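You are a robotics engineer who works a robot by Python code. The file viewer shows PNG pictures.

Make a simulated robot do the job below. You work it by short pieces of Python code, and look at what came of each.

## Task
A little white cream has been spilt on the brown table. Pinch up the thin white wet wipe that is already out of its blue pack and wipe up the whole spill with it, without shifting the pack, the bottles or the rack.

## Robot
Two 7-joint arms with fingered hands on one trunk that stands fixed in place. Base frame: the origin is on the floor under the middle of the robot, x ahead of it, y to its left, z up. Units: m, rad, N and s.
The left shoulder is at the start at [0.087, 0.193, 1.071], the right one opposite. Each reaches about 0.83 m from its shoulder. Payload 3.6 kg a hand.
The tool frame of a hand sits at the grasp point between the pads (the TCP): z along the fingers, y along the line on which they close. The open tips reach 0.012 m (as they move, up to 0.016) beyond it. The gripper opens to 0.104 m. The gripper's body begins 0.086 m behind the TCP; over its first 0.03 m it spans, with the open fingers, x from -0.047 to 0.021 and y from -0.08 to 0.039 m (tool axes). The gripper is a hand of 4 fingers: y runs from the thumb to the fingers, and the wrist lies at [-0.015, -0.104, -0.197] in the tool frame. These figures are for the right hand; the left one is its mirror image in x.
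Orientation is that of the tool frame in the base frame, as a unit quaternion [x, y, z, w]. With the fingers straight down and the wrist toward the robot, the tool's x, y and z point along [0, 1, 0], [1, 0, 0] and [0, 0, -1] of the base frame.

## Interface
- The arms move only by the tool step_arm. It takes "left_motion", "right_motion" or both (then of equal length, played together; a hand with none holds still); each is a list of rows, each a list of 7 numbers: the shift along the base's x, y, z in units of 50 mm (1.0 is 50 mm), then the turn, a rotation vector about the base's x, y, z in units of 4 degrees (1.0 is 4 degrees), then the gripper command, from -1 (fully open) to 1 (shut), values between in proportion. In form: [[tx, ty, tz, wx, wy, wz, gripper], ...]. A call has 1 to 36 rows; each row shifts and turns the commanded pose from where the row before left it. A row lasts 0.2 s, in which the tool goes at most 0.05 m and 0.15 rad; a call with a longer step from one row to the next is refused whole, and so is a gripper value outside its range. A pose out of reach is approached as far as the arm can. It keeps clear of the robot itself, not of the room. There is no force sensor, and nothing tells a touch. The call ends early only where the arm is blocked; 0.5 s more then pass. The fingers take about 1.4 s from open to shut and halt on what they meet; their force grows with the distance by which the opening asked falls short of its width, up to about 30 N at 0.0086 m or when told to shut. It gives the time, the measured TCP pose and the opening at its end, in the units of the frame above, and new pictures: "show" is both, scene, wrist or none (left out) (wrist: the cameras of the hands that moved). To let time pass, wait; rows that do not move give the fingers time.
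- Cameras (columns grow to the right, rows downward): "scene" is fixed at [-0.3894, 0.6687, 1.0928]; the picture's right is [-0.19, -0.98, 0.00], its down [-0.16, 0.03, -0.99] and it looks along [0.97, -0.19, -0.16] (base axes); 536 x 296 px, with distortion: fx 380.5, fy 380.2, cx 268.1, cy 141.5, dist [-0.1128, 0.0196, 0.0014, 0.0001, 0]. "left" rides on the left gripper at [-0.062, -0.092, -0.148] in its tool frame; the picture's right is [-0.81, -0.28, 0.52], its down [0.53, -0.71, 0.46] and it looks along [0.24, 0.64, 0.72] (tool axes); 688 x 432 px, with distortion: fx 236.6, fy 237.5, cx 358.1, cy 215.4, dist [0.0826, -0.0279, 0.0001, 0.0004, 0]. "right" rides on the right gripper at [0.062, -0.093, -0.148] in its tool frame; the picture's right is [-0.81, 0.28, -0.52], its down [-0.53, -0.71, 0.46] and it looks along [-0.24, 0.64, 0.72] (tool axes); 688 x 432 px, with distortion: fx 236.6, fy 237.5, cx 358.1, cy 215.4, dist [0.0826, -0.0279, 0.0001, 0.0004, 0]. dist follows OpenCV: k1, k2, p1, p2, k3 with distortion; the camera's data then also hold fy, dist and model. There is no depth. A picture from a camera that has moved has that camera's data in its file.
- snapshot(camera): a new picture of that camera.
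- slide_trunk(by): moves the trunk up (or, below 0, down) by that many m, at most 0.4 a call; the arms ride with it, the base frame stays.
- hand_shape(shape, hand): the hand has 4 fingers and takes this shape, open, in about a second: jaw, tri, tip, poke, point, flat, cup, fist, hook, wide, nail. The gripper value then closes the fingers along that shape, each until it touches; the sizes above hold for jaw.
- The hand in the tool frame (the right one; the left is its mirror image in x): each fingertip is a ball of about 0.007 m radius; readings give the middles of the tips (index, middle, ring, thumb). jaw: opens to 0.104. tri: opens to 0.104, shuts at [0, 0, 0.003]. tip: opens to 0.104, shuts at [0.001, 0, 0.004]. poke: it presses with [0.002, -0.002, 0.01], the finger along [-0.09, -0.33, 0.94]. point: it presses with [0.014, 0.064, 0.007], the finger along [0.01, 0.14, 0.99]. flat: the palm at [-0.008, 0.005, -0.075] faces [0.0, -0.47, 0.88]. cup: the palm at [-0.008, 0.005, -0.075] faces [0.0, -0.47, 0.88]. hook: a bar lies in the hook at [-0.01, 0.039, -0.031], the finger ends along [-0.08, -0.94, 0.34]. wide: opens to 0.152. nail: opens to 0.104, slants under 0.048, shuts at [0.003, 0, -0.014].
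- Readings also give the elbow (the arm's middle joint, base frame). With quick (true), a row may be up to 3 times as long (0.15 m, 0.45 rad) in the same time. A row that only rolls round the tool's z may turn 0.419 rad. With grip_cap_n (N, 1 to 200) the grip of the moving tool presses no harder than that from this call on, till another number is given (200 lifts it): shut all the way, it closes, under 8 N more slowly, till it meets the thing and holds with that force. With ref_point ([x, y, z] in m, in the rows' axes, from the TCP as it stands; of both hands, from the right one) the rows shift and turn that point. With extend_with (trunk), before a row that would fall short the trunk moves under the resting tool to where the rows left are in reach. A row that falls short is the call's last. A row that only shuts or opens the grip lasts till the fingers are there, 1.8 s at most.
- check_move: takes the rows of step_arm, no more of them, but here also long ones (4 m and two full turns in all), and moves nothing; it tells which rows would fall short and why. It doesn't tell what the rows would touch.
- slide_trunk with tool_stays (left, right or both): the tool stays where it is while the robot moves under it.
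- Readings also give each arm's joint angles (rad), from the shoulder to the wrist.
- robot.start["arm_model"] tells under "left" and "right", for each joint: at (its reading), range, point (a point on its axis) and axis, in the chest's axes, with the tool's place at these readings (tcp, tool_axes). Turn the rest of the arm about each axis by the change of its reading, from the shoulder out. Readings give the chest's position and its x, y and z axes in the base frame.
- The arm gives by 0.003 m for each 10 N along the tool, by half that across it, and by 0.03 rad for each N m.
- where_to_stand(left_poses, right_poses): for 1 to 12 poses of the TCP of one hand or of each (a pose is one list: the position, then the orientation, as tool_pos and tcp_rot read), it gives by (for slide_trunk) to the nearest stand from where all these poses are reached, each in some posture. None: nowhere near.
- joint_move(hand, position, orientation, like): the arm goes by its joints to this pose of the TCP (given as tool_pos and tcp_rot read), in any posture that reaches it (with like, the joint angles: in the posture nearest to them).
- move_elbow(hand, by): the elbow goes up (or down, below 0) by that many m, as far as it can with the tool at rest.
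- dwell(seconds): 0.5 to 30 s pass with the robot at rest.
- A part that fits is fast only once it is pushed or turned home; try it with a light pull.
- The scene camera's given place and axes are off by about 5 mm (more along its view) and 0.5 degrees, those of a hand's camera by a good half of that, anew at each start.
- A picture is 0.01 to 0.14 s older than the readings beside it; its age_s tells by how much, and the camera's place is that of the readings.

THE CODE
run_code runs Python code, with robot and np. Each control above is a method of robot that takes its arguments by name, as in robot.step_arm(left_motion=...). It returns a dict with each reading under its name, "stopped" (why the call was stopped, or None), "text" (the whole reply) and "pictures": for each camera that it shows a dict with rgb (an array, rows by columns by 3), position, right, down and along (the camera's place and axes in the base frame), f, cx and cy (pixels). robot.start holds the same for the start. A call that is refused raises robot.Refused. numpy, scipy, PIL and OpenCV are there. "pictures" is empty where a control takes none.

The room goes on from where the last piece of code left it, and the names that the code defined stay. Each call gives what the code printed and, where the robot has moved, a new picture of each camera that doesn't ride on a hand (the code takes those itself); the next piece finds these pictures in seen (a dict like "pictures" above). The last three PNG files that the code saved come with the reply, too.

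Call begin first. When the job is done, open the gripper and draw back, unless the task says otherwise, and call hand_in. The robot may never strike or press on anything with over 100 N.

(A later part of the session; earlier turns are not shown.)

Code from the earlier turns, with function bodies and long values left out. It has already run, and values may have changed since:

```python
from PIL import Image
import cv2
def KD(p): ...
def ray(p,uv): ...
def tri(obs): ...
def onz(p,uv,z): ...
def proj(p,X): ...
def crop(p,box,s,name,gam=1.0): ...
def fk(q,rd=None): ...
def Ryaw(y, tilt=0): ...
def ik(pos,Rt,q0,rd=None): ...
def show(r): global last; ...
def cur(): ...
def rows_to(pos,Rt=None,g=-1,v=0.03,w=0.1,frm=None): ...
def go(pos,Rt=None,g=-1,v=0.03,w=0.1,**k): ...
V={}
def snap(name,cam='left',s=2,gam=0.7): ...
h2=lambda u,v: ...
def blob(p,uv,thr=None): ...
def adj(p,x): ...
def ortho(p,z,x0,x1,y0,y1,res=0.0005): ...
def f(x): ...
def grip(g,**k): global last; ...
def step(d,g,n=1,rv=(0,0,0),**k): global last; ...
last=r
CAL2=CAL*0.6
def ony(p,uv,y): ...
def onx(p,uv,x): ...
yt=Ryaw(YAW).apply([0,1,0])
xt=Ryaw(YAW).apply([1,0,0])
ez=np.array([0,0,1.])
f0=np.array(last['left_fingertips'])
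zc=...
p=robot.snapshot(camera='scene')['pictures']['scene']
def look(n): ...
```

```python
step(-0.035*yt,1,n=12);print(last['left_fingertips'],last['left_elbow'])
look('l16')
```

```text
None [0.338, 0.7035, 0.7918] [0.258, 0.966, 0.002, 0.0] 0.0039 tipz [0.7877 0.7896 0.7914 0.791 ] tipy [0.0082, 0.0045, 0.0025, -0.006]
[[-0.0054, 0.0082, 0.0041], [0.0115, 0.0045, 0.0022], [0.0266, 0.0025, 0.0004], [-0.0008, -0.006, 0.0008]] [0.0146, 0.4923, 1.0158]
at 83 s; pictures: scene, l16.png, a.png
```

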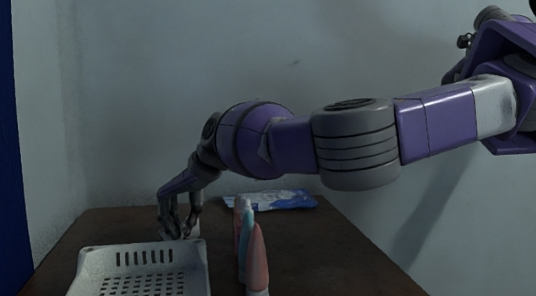

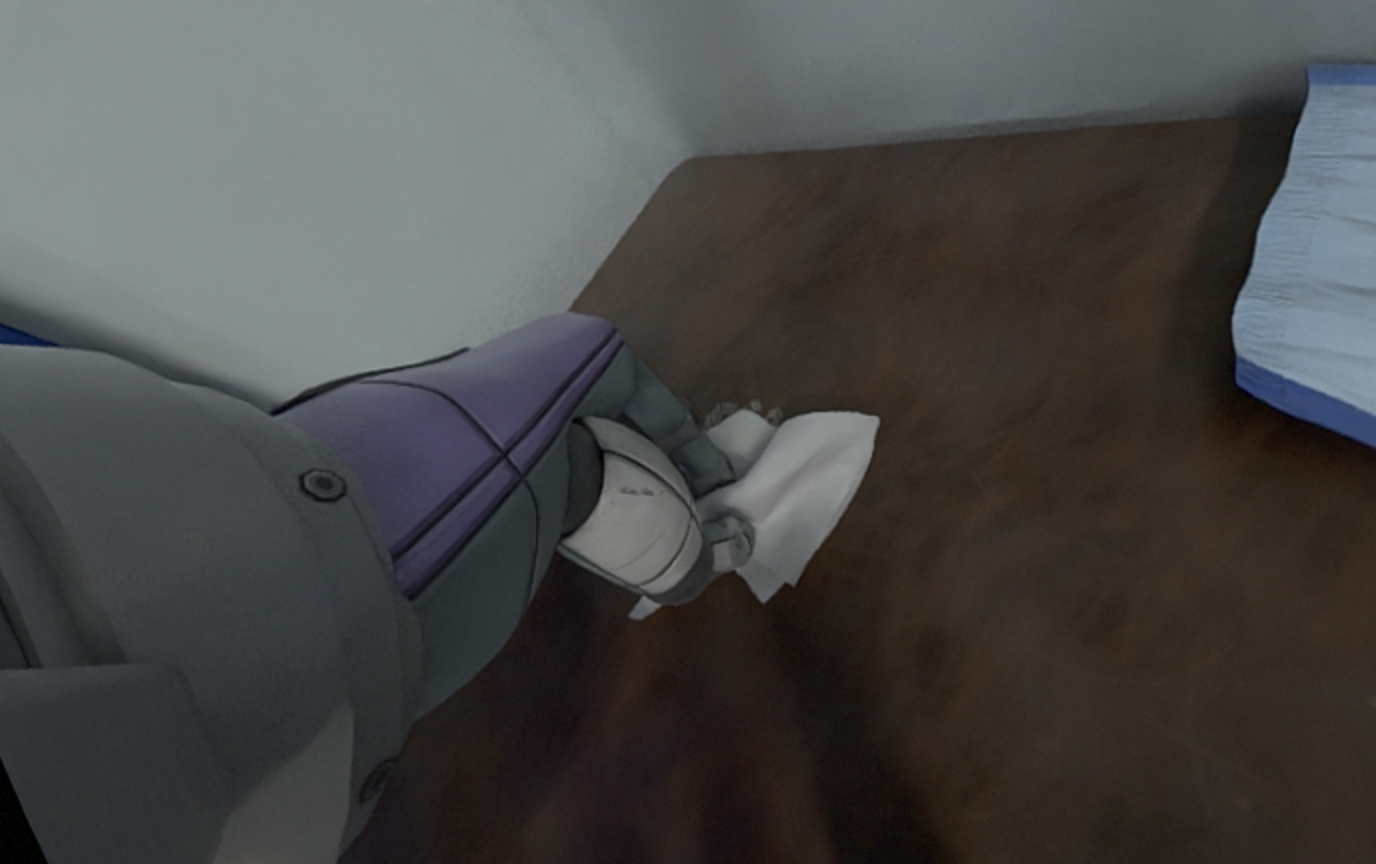

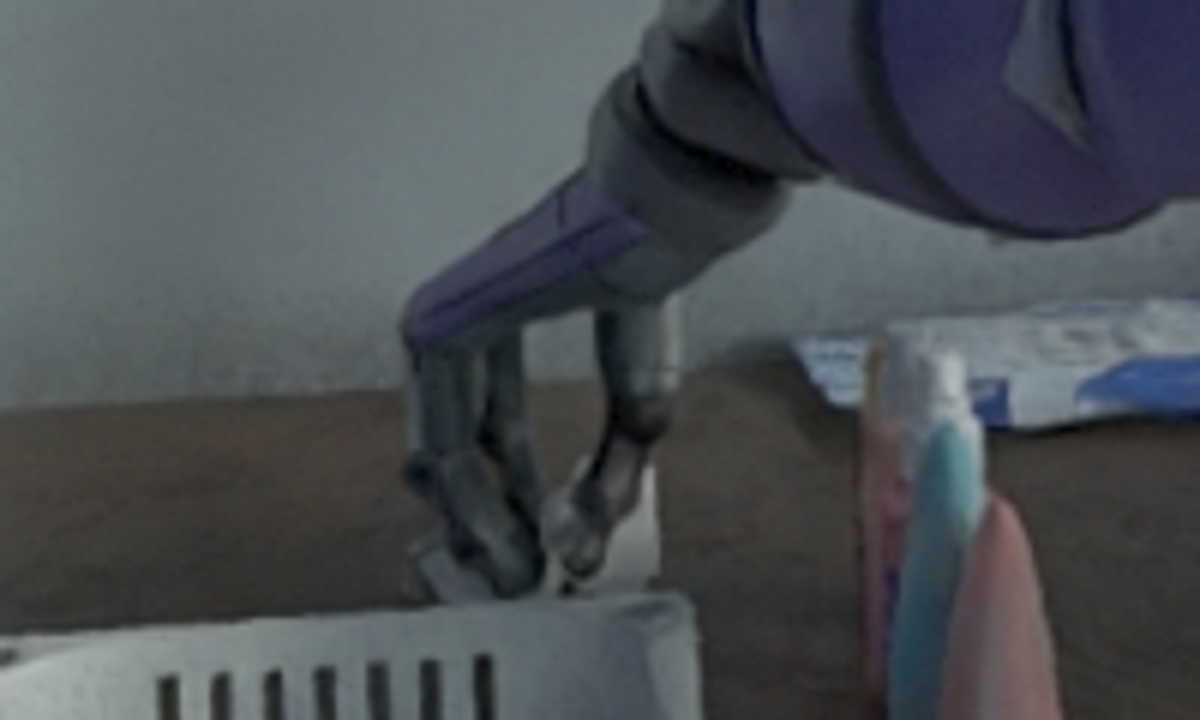

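```python
step(0.095*yt-0.004*xt-0.0005*ez,1,n=30);print(last['left_fingertips'],last['left_elbow'])
look('l17')
```

```text
None [0.3887, 0.7851, 0.792] [0.258, 0.966, 0.001, -0.001] 0.0029 tipz [0.7884 0.7898 0.7917 0.7912] tipy [0.0067, 0.0045, 0.0025, -0.0065]
[[-0.0049, 0.0067, 0.0036], [0.0115, 0.0045, 0.0022], [0.0266, 0.0025, 0.0004], [-0.0007, -0.0065, 0.0008]] [0.1294, 0.504, 1.0663]
at 89 s; pictures: scene, l17.png, a.png
```

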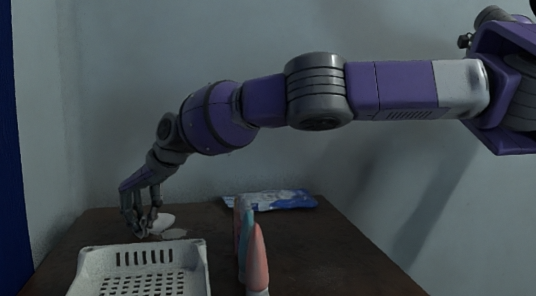

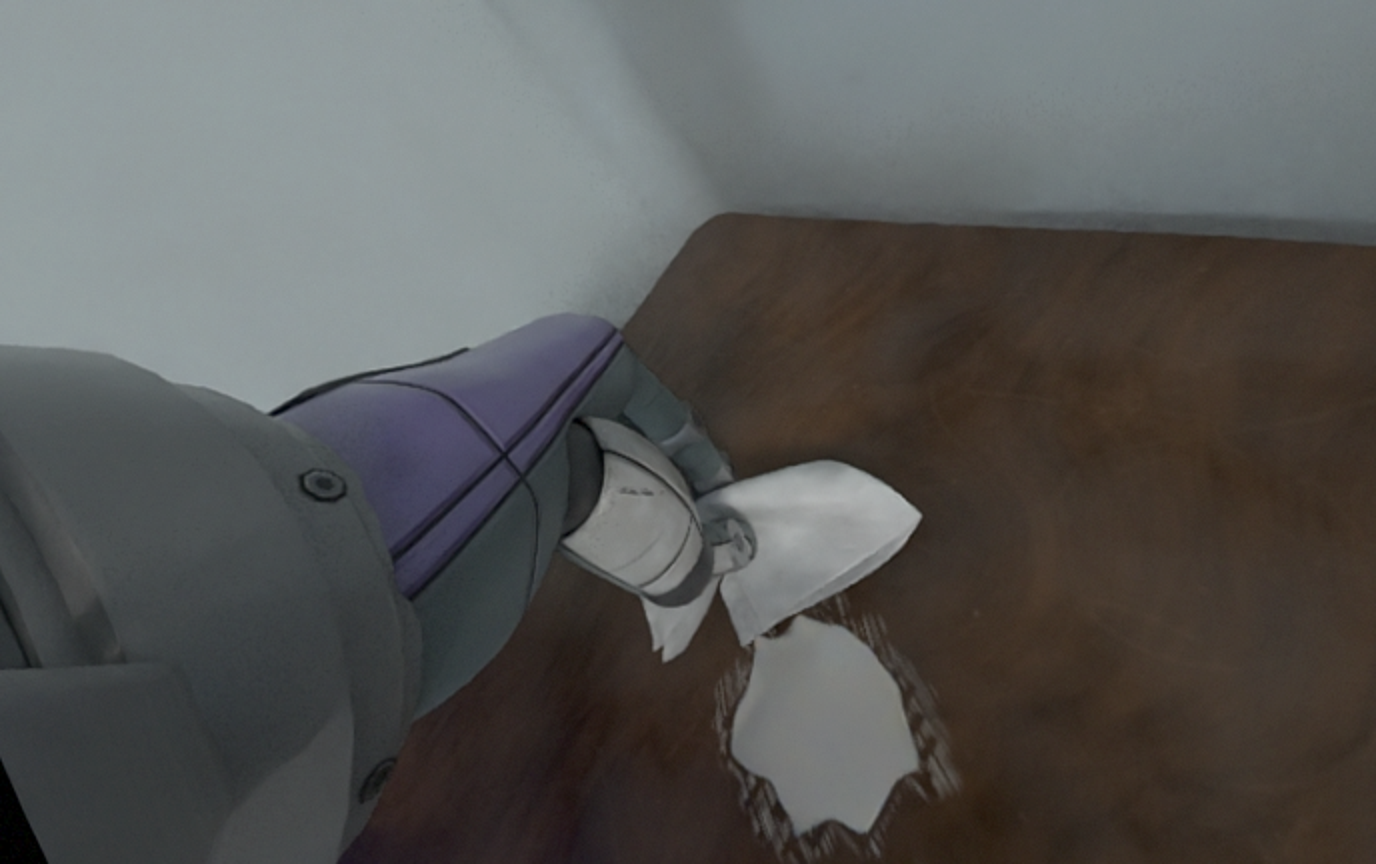

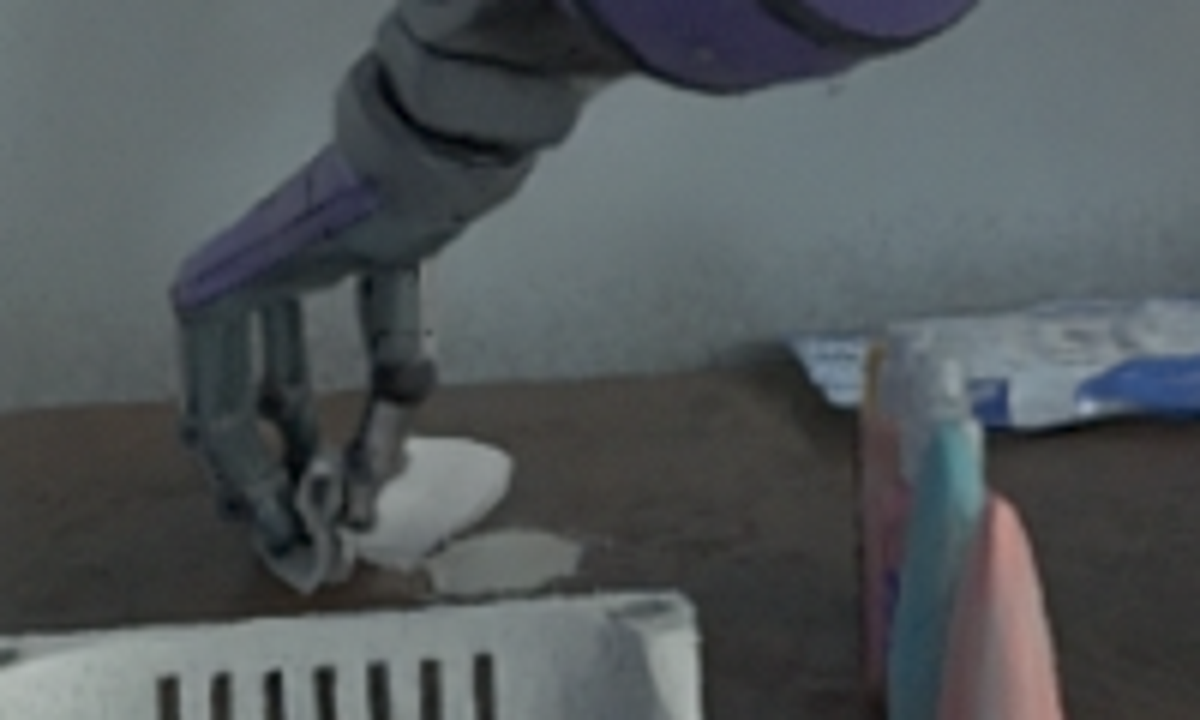

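```python
ZT=0.776
def omap(p,name='m.png',gam=0.6):
    o,xs,ys=ortho(adj(p,CAL2),ZT,0.27,0.47,0.63,0.85,res=0.00025)
    o=(255*(o/255.)**gam).astype(np.uint8).copy()
    for x in np.arange(0.28,0.47,0.02):
        v=int((0.47-x)/0.00025);cv2.line(o,(0,v),(12,v),(255,255,0),1);cv2.putText(o,'%.2f'%x,(14,v+4),0,0.45,(255,255,0),1)
    for y in np.arange(0.64,0.85,0.02):
        u=int((0.85-y)/0.00025);cv2.line(o,(u,0),(u,12),(255,255,0),1);cv2.putText(o,'%.2f'%y,(u-16,26),0,0.45,(255,255,0),1)
    Image.fromarray(o).save(name);return o
omap(V['l17'])
zc=0.7893
for i in range(3):
    r=step([0,0,-0.001],1);zc-=0.001;print('   cmd',round(zc,4),r['left_fingertips'])
look('l18')
```

```text
None [0.3889, 0.7851, 0.7919] [0.258, 0.966, 0.001, -0.001] 0.0029 tipz [0.7883 0.7897 0.7916 0.7911] tipy [0.0067, 0.0045, 0.0025, -0.0065]
   cmd 0.7883 [[-0.0049, 0.0067, 0.0036], [0.0115, 0.0045, 0.0022], [0.0266, 0.0025, 0.0004], [-0.0007, -0.0065, 0.0008]]
None [0.389, 0.7852, 0.7918] [0.258, 0.966, 0.001, 0.0] 0.0033 tipz [0.7875 0.7896 0.7914 0.791 ] tipy [0.0077, 0.0045, 0.0025, -0.0065]
   cmd 0.7873 [[-0.0058, 0.0077, 0.0043], [0.0115, 0.0045, 0.0022], [0.0266, 0.0025, 0.0004], [-0.0007, -0.0065, 0.0008]]
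None [0.3891, 0.7853, 0.7917] [0.258, 0.966, 0.001, 0.0] 0.0033 tipz [0.7874 0.7895 0.7913 0.7909] tipy [0.0077, 0.0045, 0.0025, -0.0065]
   cmd 0.7863 [[-0.0058, 0.0077, 0.0043], [0.0115, 0.0045, 0.0022], [0.0266, 0.0025, 0.0004], [-0.0007, -0.0065, 0.0008]]
at 90 s; pictures: scene, m.png, l18.png, a.png
```

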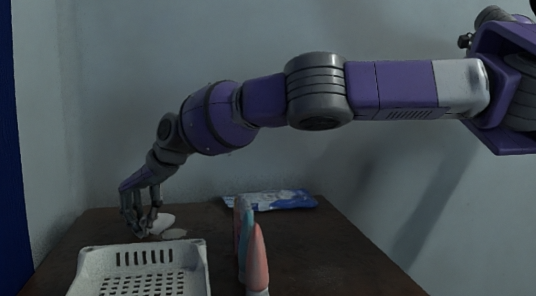

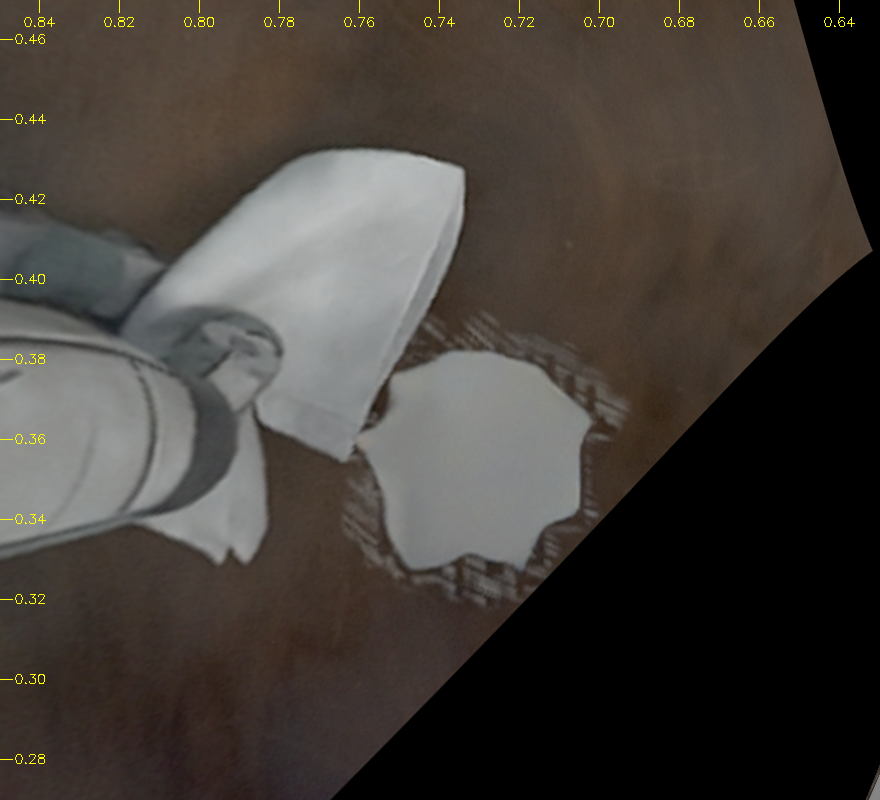

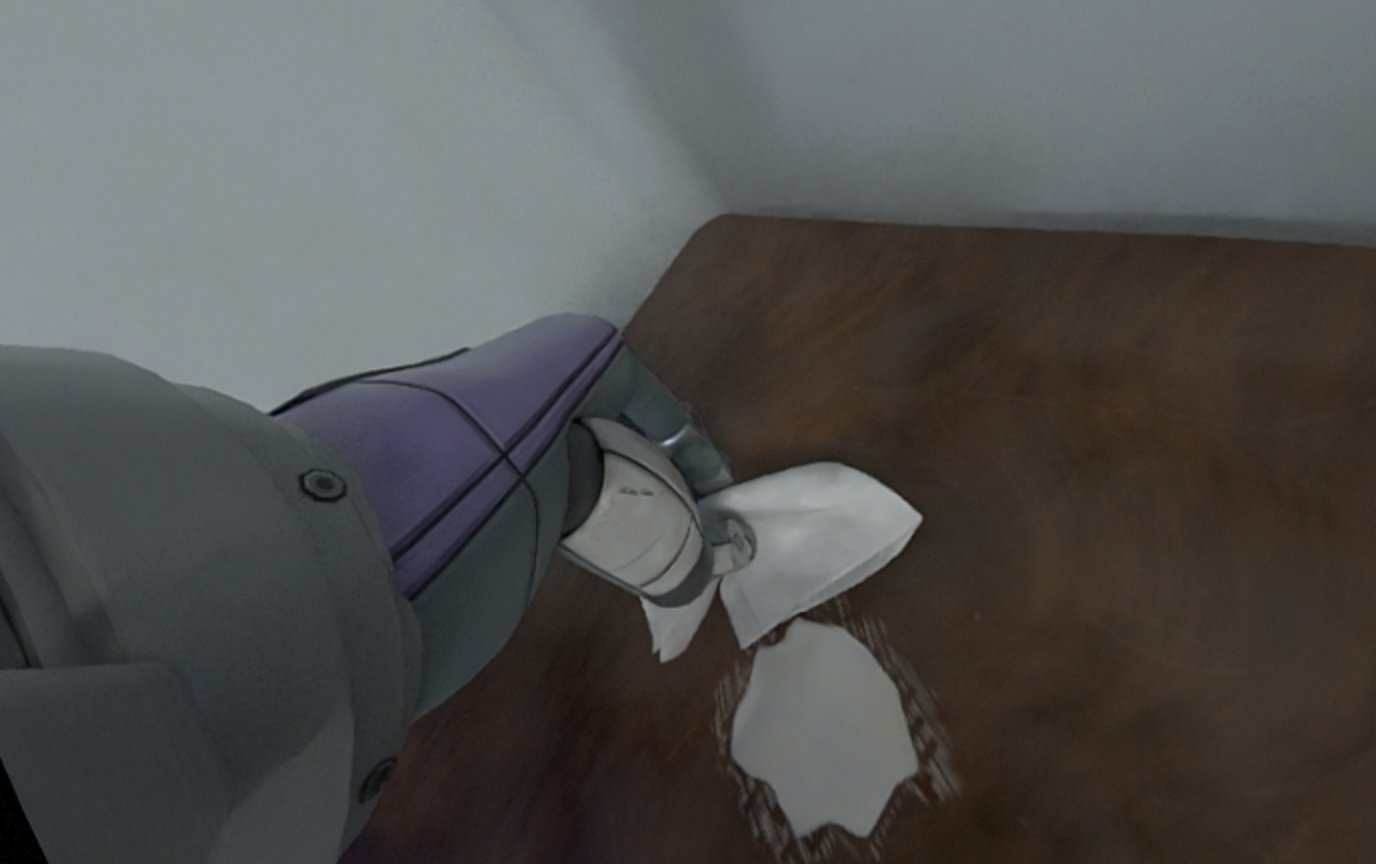

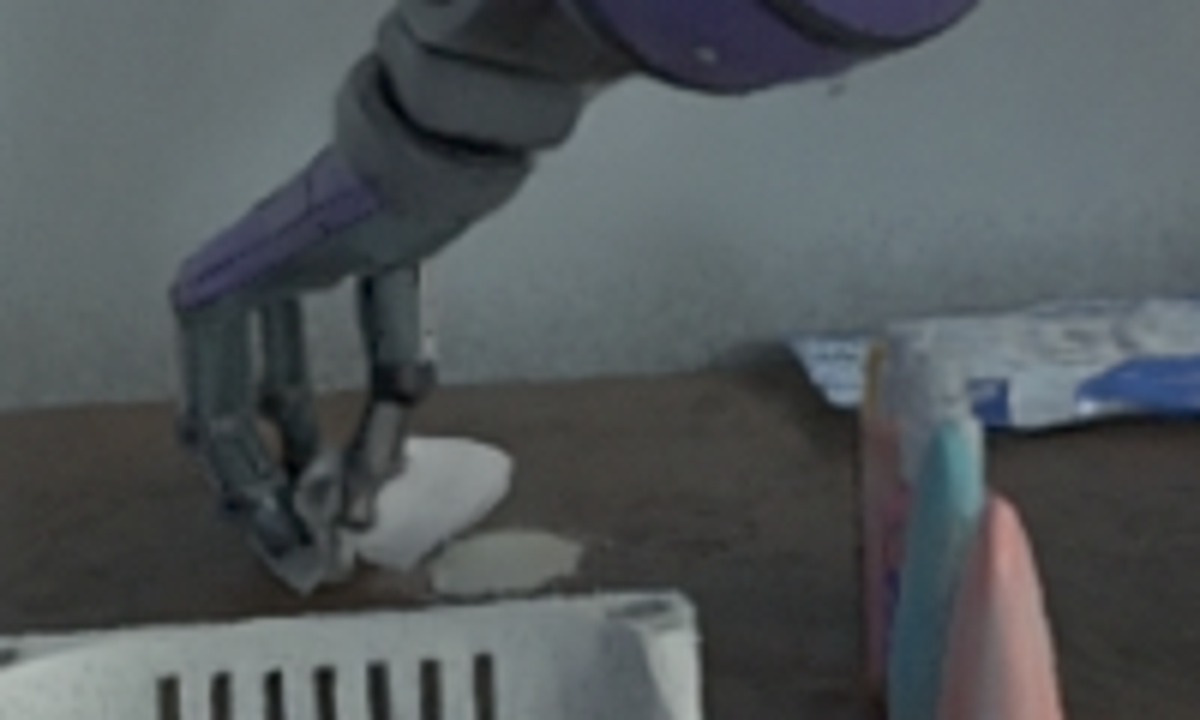

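```python
step([0,0,0.003],1,n=2,rv=-6*yt);print(last['left_fingertips'])
cmd=np.array([0.389,0.7852,0.7893])
def path(pts,v=0.006,g=1,**k):
    global cmd,last
    rows=[]
    for p in pts:
        p=np.array(p,float);d=p-cmd;n=max(1,int(np.ceil(np.linalg.norm(d)/v)))
        rows+=[list(d/n/0.05)+[0,0,0,g]]*n;cmd=p
    for i in range(0,len(rows),36):
        r=robot.step_arm(left_motion=rows[i:i+36],**k);last=r
        print(r['time_s'],r['stopped'],r['left_tool_pos'],r['left_width'],r['left_fingertips'],r['left_elbow'])
        if r['stopped'] or 'reach' in r['text']: print(r['text']);return False
    print('cmd',cmd.round(4));return True
c=np.array([0.355,0.728,0.7895])-0.006*xt
W=lambda a,b,dz=0:c+a*xt+b*yt+dz*ez
path([W(0,0.04),W(0,-0.03),W(0.015,-0.03),W(0.015,0.04),W(-0.015,0.04),W(-0.015,-0.03),W(0,-0.03),W(0,0.068)])
look('l19');omap(V['l19']);
```

```text
None [0.3882, 0.7854, 0.7916] [0.26, 0.964, -0.013, 0.049] 0.0033 tipz [0.7877 0.7883 0.7891 0.7909] tipy [0.0065, 0.0036, 0.0007, -0.0065]
[[-0.0065, 0.0065, 0.0046], [0.0099, 0.0036, 0.0023], [0.0268, 0.0007, -0.0002], [-0.0007, -0.0065, 0.0008]]
98.4 None [0.3856, 0.7557, 0.7912] 0.0028 [[-0.0065, 0.0065, 0.0046], [0.0099, 0.0036, 0.0023], [0.0268, 0.0007, -0.0002], [-0.0007, -0.0065, 0.0008]] [0.0834, 0.5045, 1.046]
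105.5 None [0.3942, 0.7838, 0.7921] 0.0031 [[-0.0065, 0.0065, 0.0046], [0.0095, 0.0033, 0.0024], [0.0268, 0.0007, -0.0002], [-0.0007, -0.0065, 0.0008]] [0.1292, 0.5034, 1.0642]
cmd [0.3942 0.7839 0.7895]
at 105 s; pictures: scene, l19.png, a.png, m.png
```

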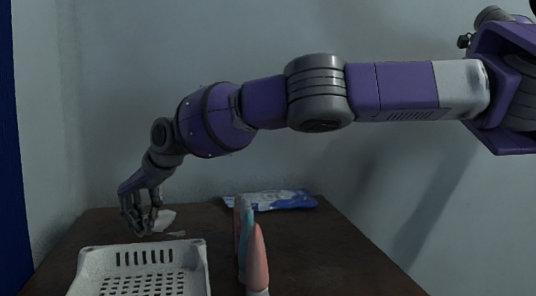

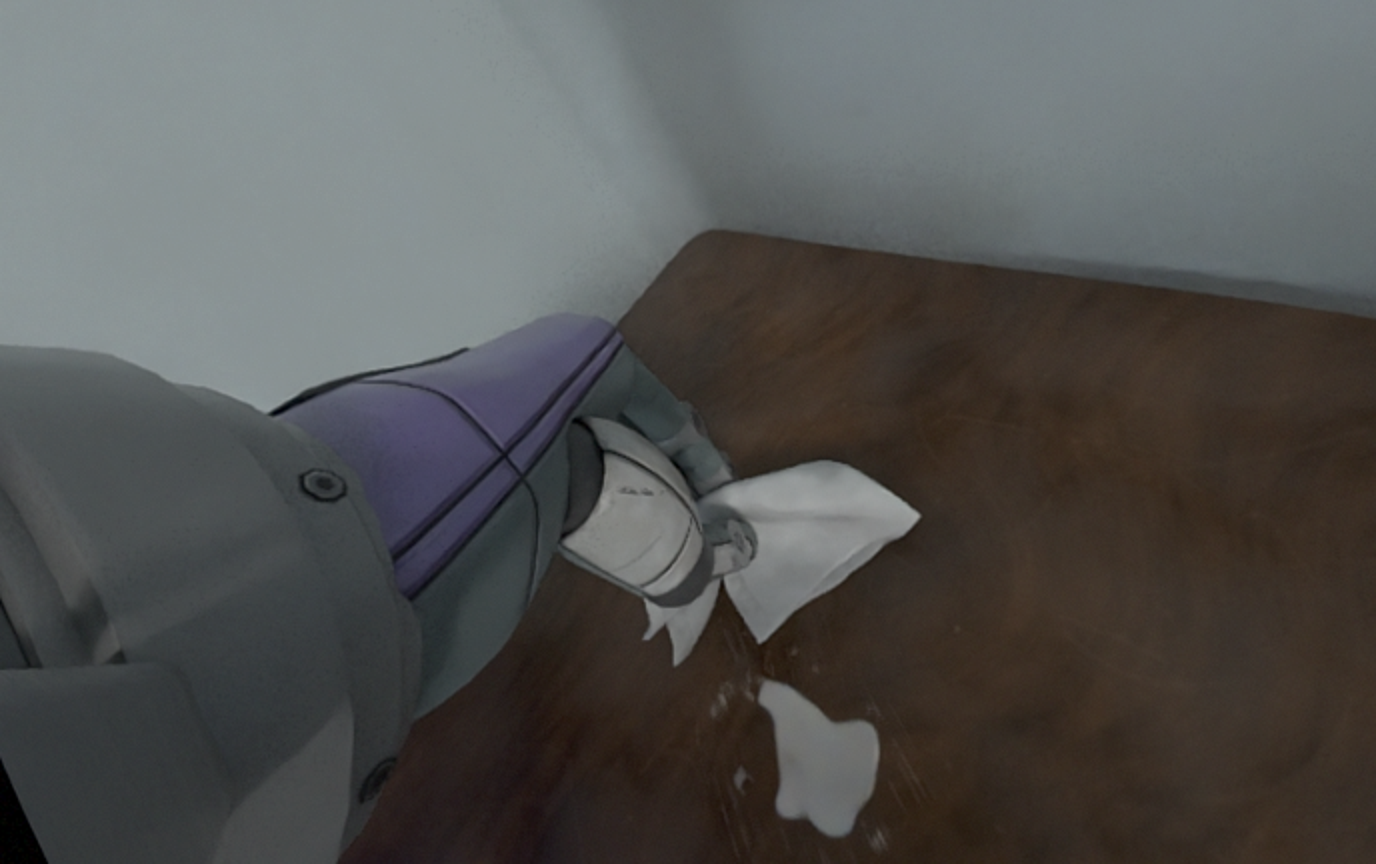

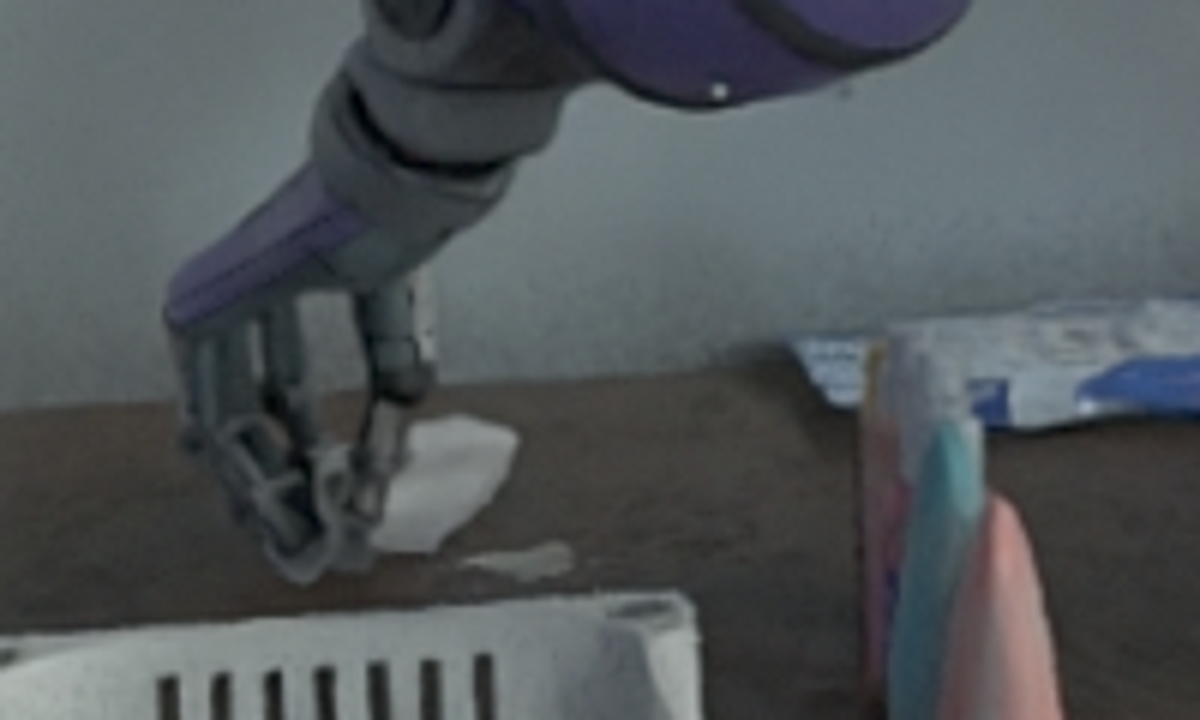

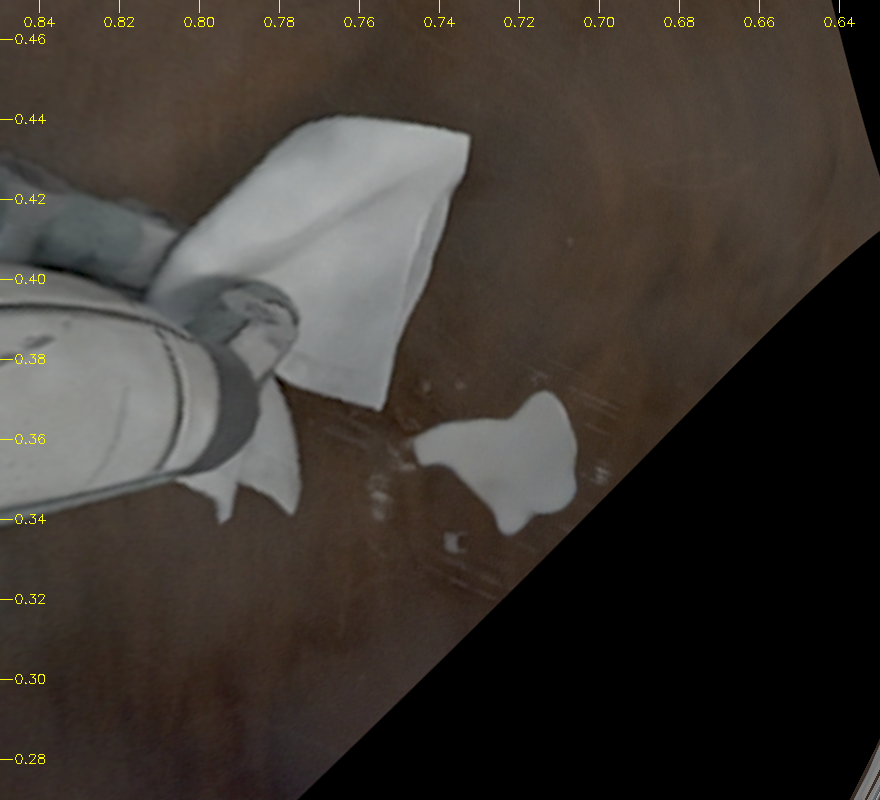

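```python
path([W(0,0.035),W(0,-0.042),W(0.012,-0.042),W(0.012,0.035),W(-0.012,0.035),W(-0.012,-0.042),W(-0.004,-0.042),W(-0.004,0.03),W(0.005,0.03),W(0.005,-0.04),W(0,-0.04),W(0,0.062)])
look('l20');omap(V['l20']);
```

```text
113.0 None [0.3769, 0.7559, 0.7921] 0.0031 [[-0.0065, 0.0065, 0.0046], [0.01, 0.0039, 0.0033], [0.0268, 0.0007, -0.0002], [-0.0007, -0.0065, 0.0008]] [0.0743, 0.5027, 1.0375]
120.6 None [0.3565, 0.728, 0.7915] 0.0031 [[-0.0065, 0.0065, 0.0046], [0.01, 0.0039, 0.0033], [0.0268, 0.0007, -0.0002], [-0.0007, -0.0065, 0.0008]] [0.0336, 0.4981, 1.0202]
126.2 None [0.3905, 0.7763, 0.7924] 0.003 [[-0.0065, 0.0065, 0.0046], [0.01, 0.0039, 0.0033], [0.0268, 0.0007, -0.0002], [-0.0007, -0.0065, 0.0008]] [0.1142, 0.5041, 1.0598]
cmd [0.3912 0.7787 0.7895]
at 126 s; pictures: scene, l20.png, a.png, m.png
```

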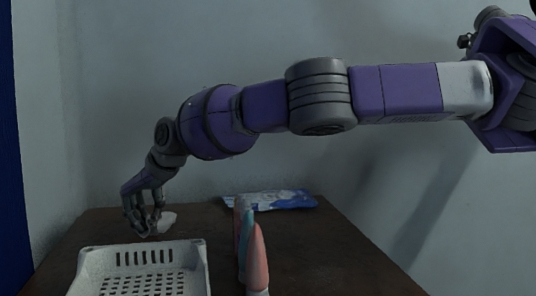

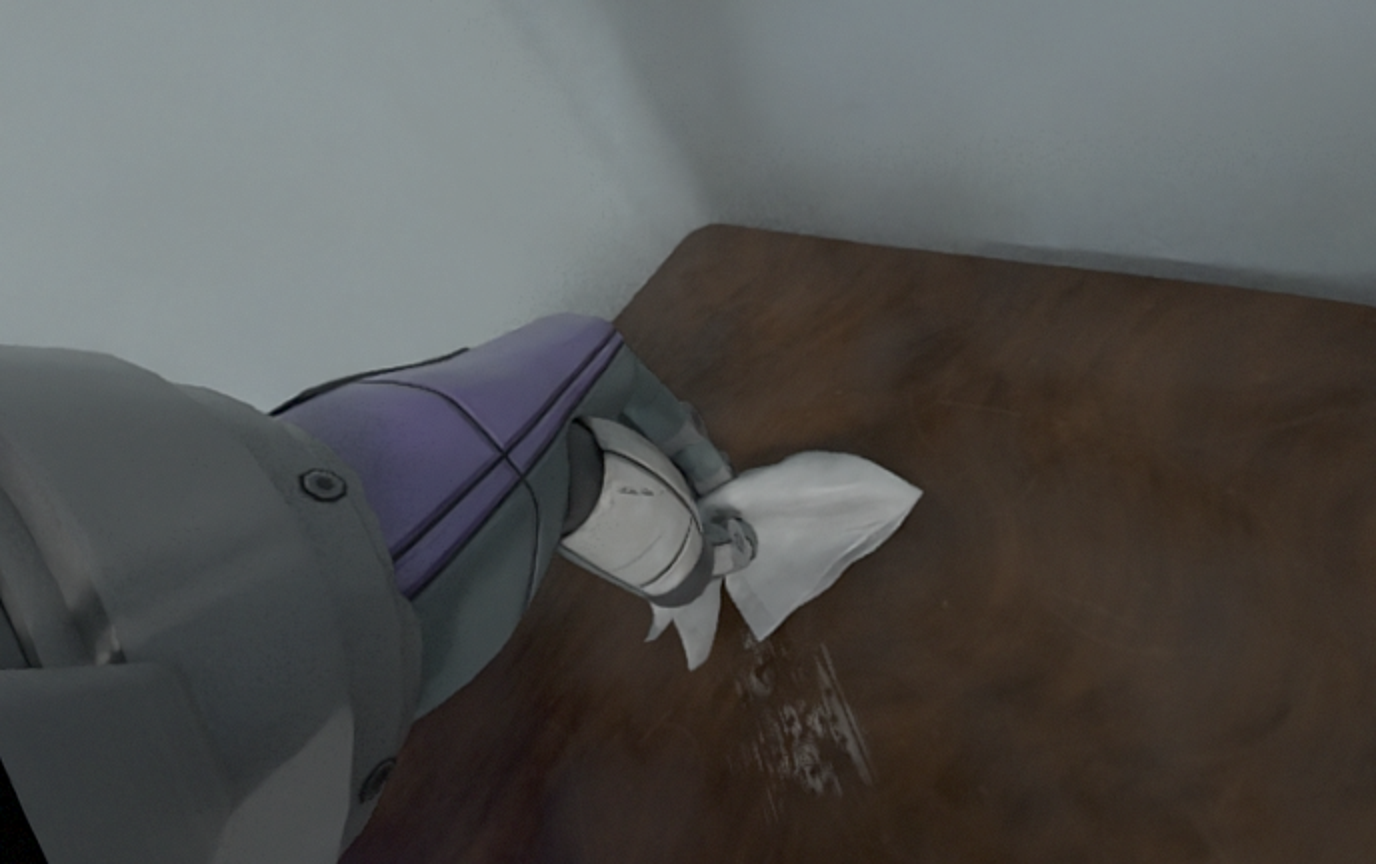

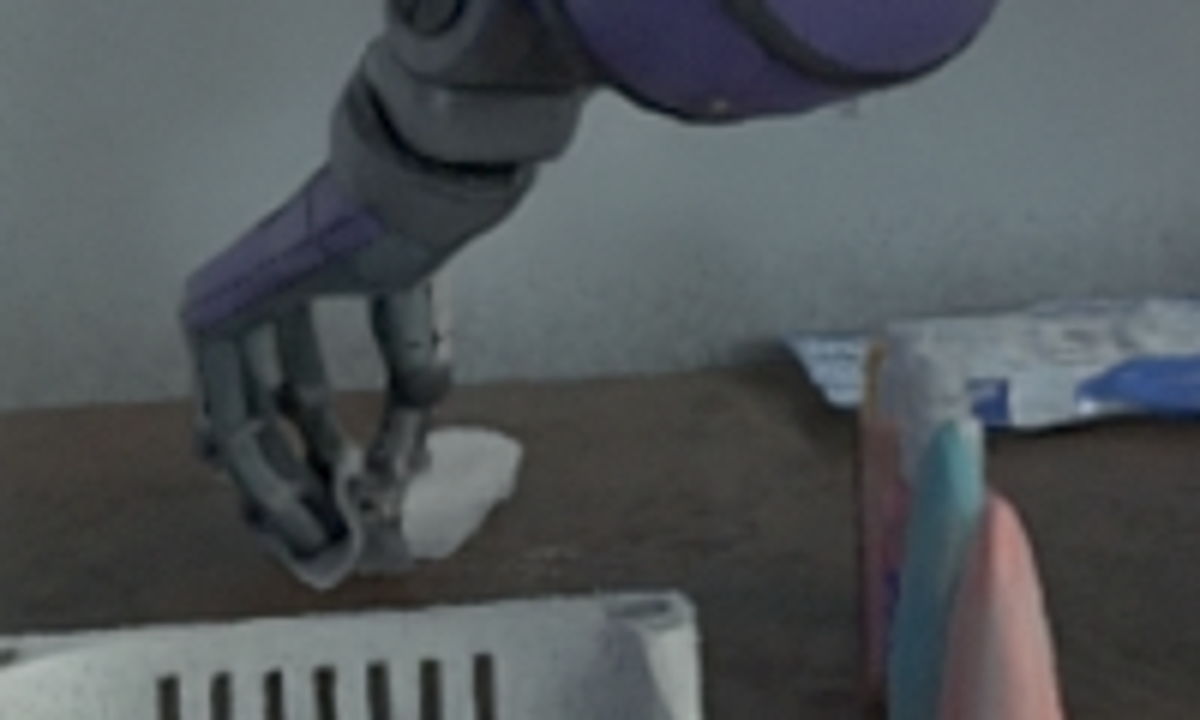

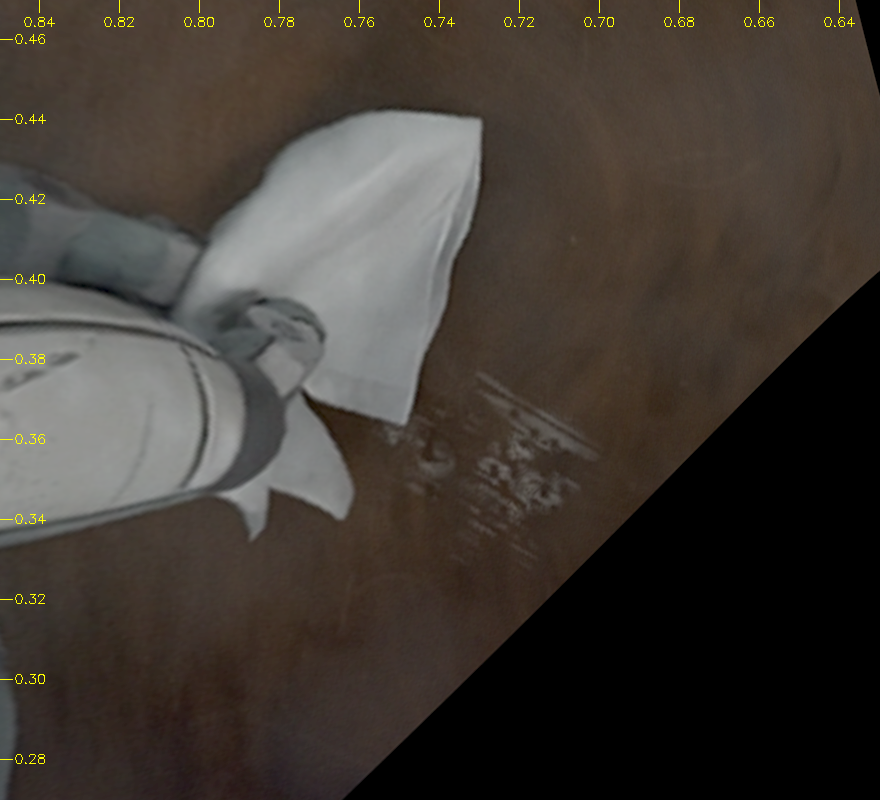

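```python
pts=[]
for i,a in enumerate([0,-0.008,-0.016,-0.012,-0.004,0.004,0.012,0.004]):
    b=[0.035,-0.042] if i%2==0 else [-0.042,0.035]
    pts+=[W(a,b[0]),W(a,b[1])]
path(pts+[W(0,0.064)])
look('l21');omap(V['l21']);
```

```text
133.7 None [0.3895, 0.7416, 0.7922] 0.0028 [[-0.0065, 0.0065, 0.0046], [0.01, 0.0039, 0.0033], [0.0268, 0.0007, -0.0002], [-0.0007, -0.0065, 0.0008]] [0.0724, 0.5036, 1.0385]
141.3 None [0.3565, 0.712, 0.7916] 0.0028 [[-0.0065, 0.0065, 0.0046], [0.01, 0.0039, 0.0033], [0.0268, 0.0007, -0.0002], [-0.0007, -0.0065, 0.0008]] [0.0247, 0.4939, 1.0161]
148.9 None [0.3313, 0.6925, 0.7911] 0.0028 [[-0.0065, 0.0065, 0.0046], [0.01, 0.0039, 0.0033], [0.0268, 0.0007, -0.0002], [-0.0007, -0.0065, 0.0008]] [-0.0066, 0.4814, 1.0024]
153.0 None [0.3919, 0.7786, 0.7922] 0.0024 [[-0.0065, 0.0065, 0.0046], [0.0102, 0.0025, 0.0033], [0.0268, 0.0007, -0.0002], [-0.0029, -0.0072, 0.0022]] [0.1176, 0.5035, 1.0641]
cmd [0.3922 0.7804 0.7895]
at 153 s; pictures: scene, l21.png, a.png, m.png
```

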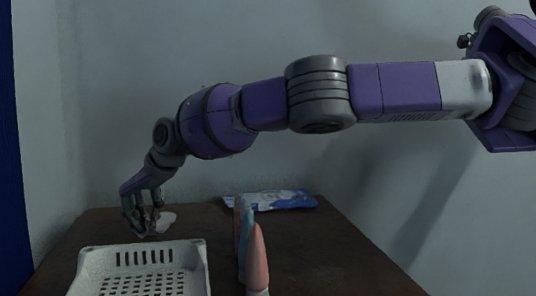

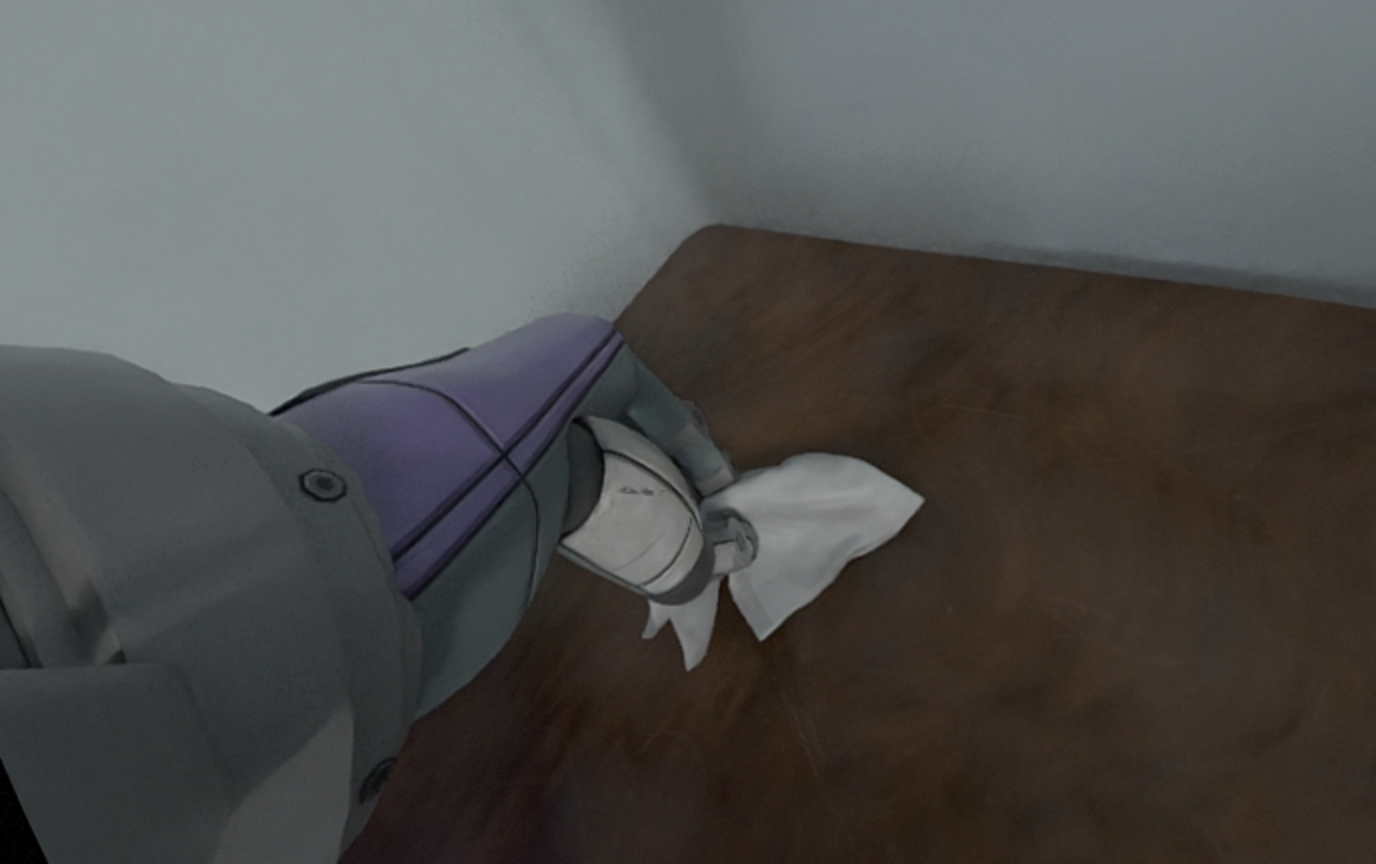

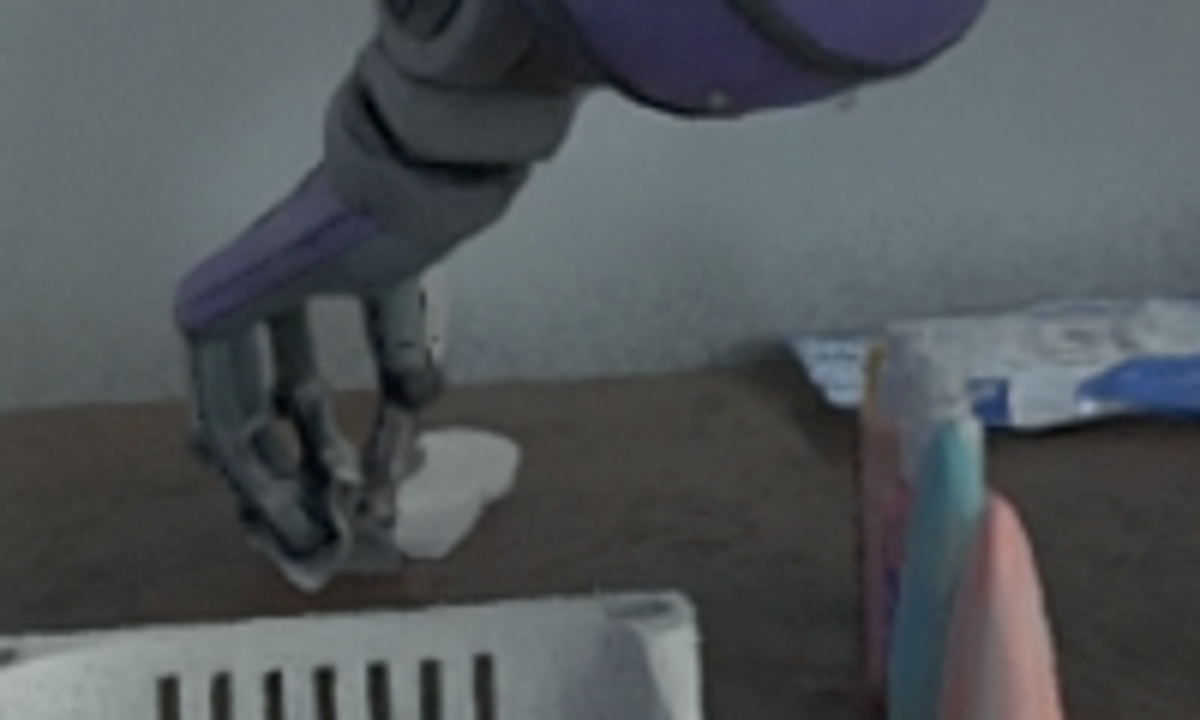

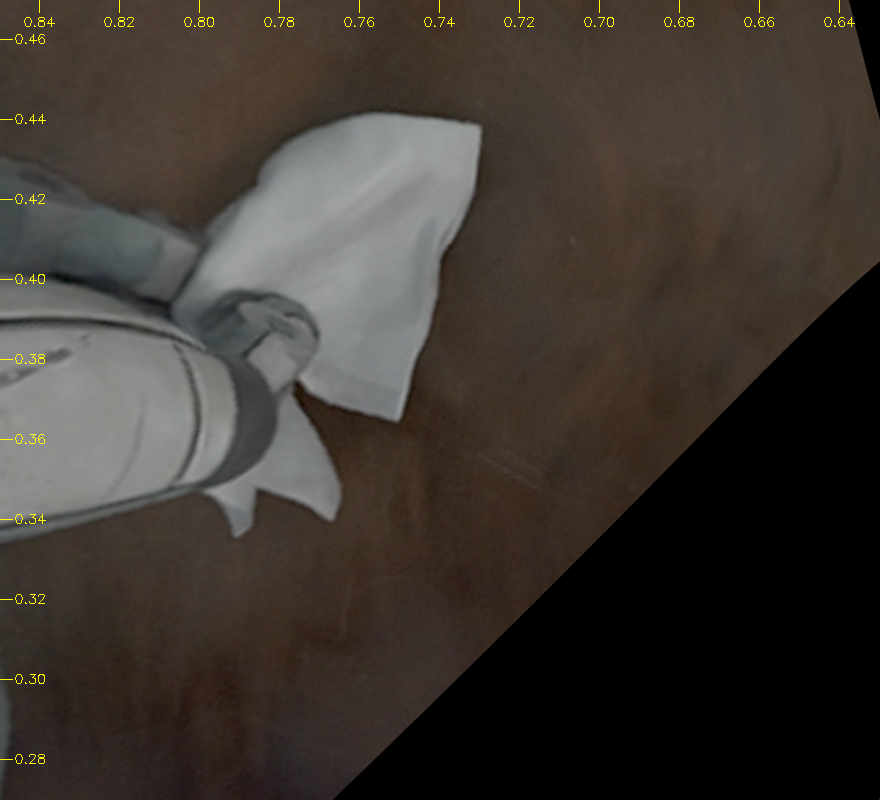

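```python
pts=[]
for i,a in enumerate([0.026,0.016,0.007,0.001,-0.005,-0.012,-0.022,-0.008,-0.002,0.003]):
    b=[0.045,-0.04] if i%2==0 else [-0.04,0.045]
    pts+=[W(a,b[0]),W(a,b[1])]
path(pts+[W(0,0.06)],v=0.007)
path([W(0,0.06,0.06)],v=0.008)
look('l22');omap(V['l22']);
```

```text
160.6 None [0.3725, 0.7603, 0.7921] 0.0024 [[-0.0074, 0.0073, 0.0037], [0.0094, 0.0037, 0.003], [0.0268, 0.0007, -0.0002], [-0.0029, -0.0072, 0.0022]] [0.0726, 0.507, 1.0325]
168.1 None [0.357, 0.7097, 0.7926] 0.0024 [[-0.0065, 0.0081, 0.0036], [0.0094, 0.0037, 0.003], [0.0268, 0.0007, -0.0002], [-0.0029, -0.0072, 0.0022]] [0.0238, 0.4935, 1.0099]
175.6 None [0.347, 0.6839, 0.7912] 0.0023 [[-0.0065, 0.0081, 0.0036], [0.0094, 0.0037, 0.003], [0.0268, 0.0007, -0.0002], [-0.0029, -0.0072, 0.0022]] [0.0041, 0.4831, 0.998]
183.2 None [0.3626, 0.7358, 0.7924] 0.0023 [[-0.0073, 0.0074, 0.0034], [0.0094, 0.0037, 0.003], [0.0268, 0.0007, -0.0002], [-0.0029, -0.0072, 0.0022]] [0.0444, 0.5002, 1.0125]
185.2 None [0.3892, 0.7767, 0.7913] 0.0023 [[-0.0073, 0.0074, 0.0034], [0.0094, 0.0037, 0.003], [0.0268, 0.0007, -0.0002], [-0.0029, -0.0072, 0.0022]] [0.1089, 0.5043, 1.0587]
cmd [0.3902 0.777  0.7895]
187.3 None [0.3895, 0.7766, 0.8501] 0.0018 [[-0.0073, 0.0074, 0.0034], [0.0094, 0.0037, 0.003], [0.0268, 0.0007, -0.0002], [-0.0029, -0.0072, 0.0022]] [0.0978, 0.5054, 1.0504]
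cmd [0.3902 0.777  0.8495]
at 187 s; pictures: scene, l22.png, a.png, m.png
```

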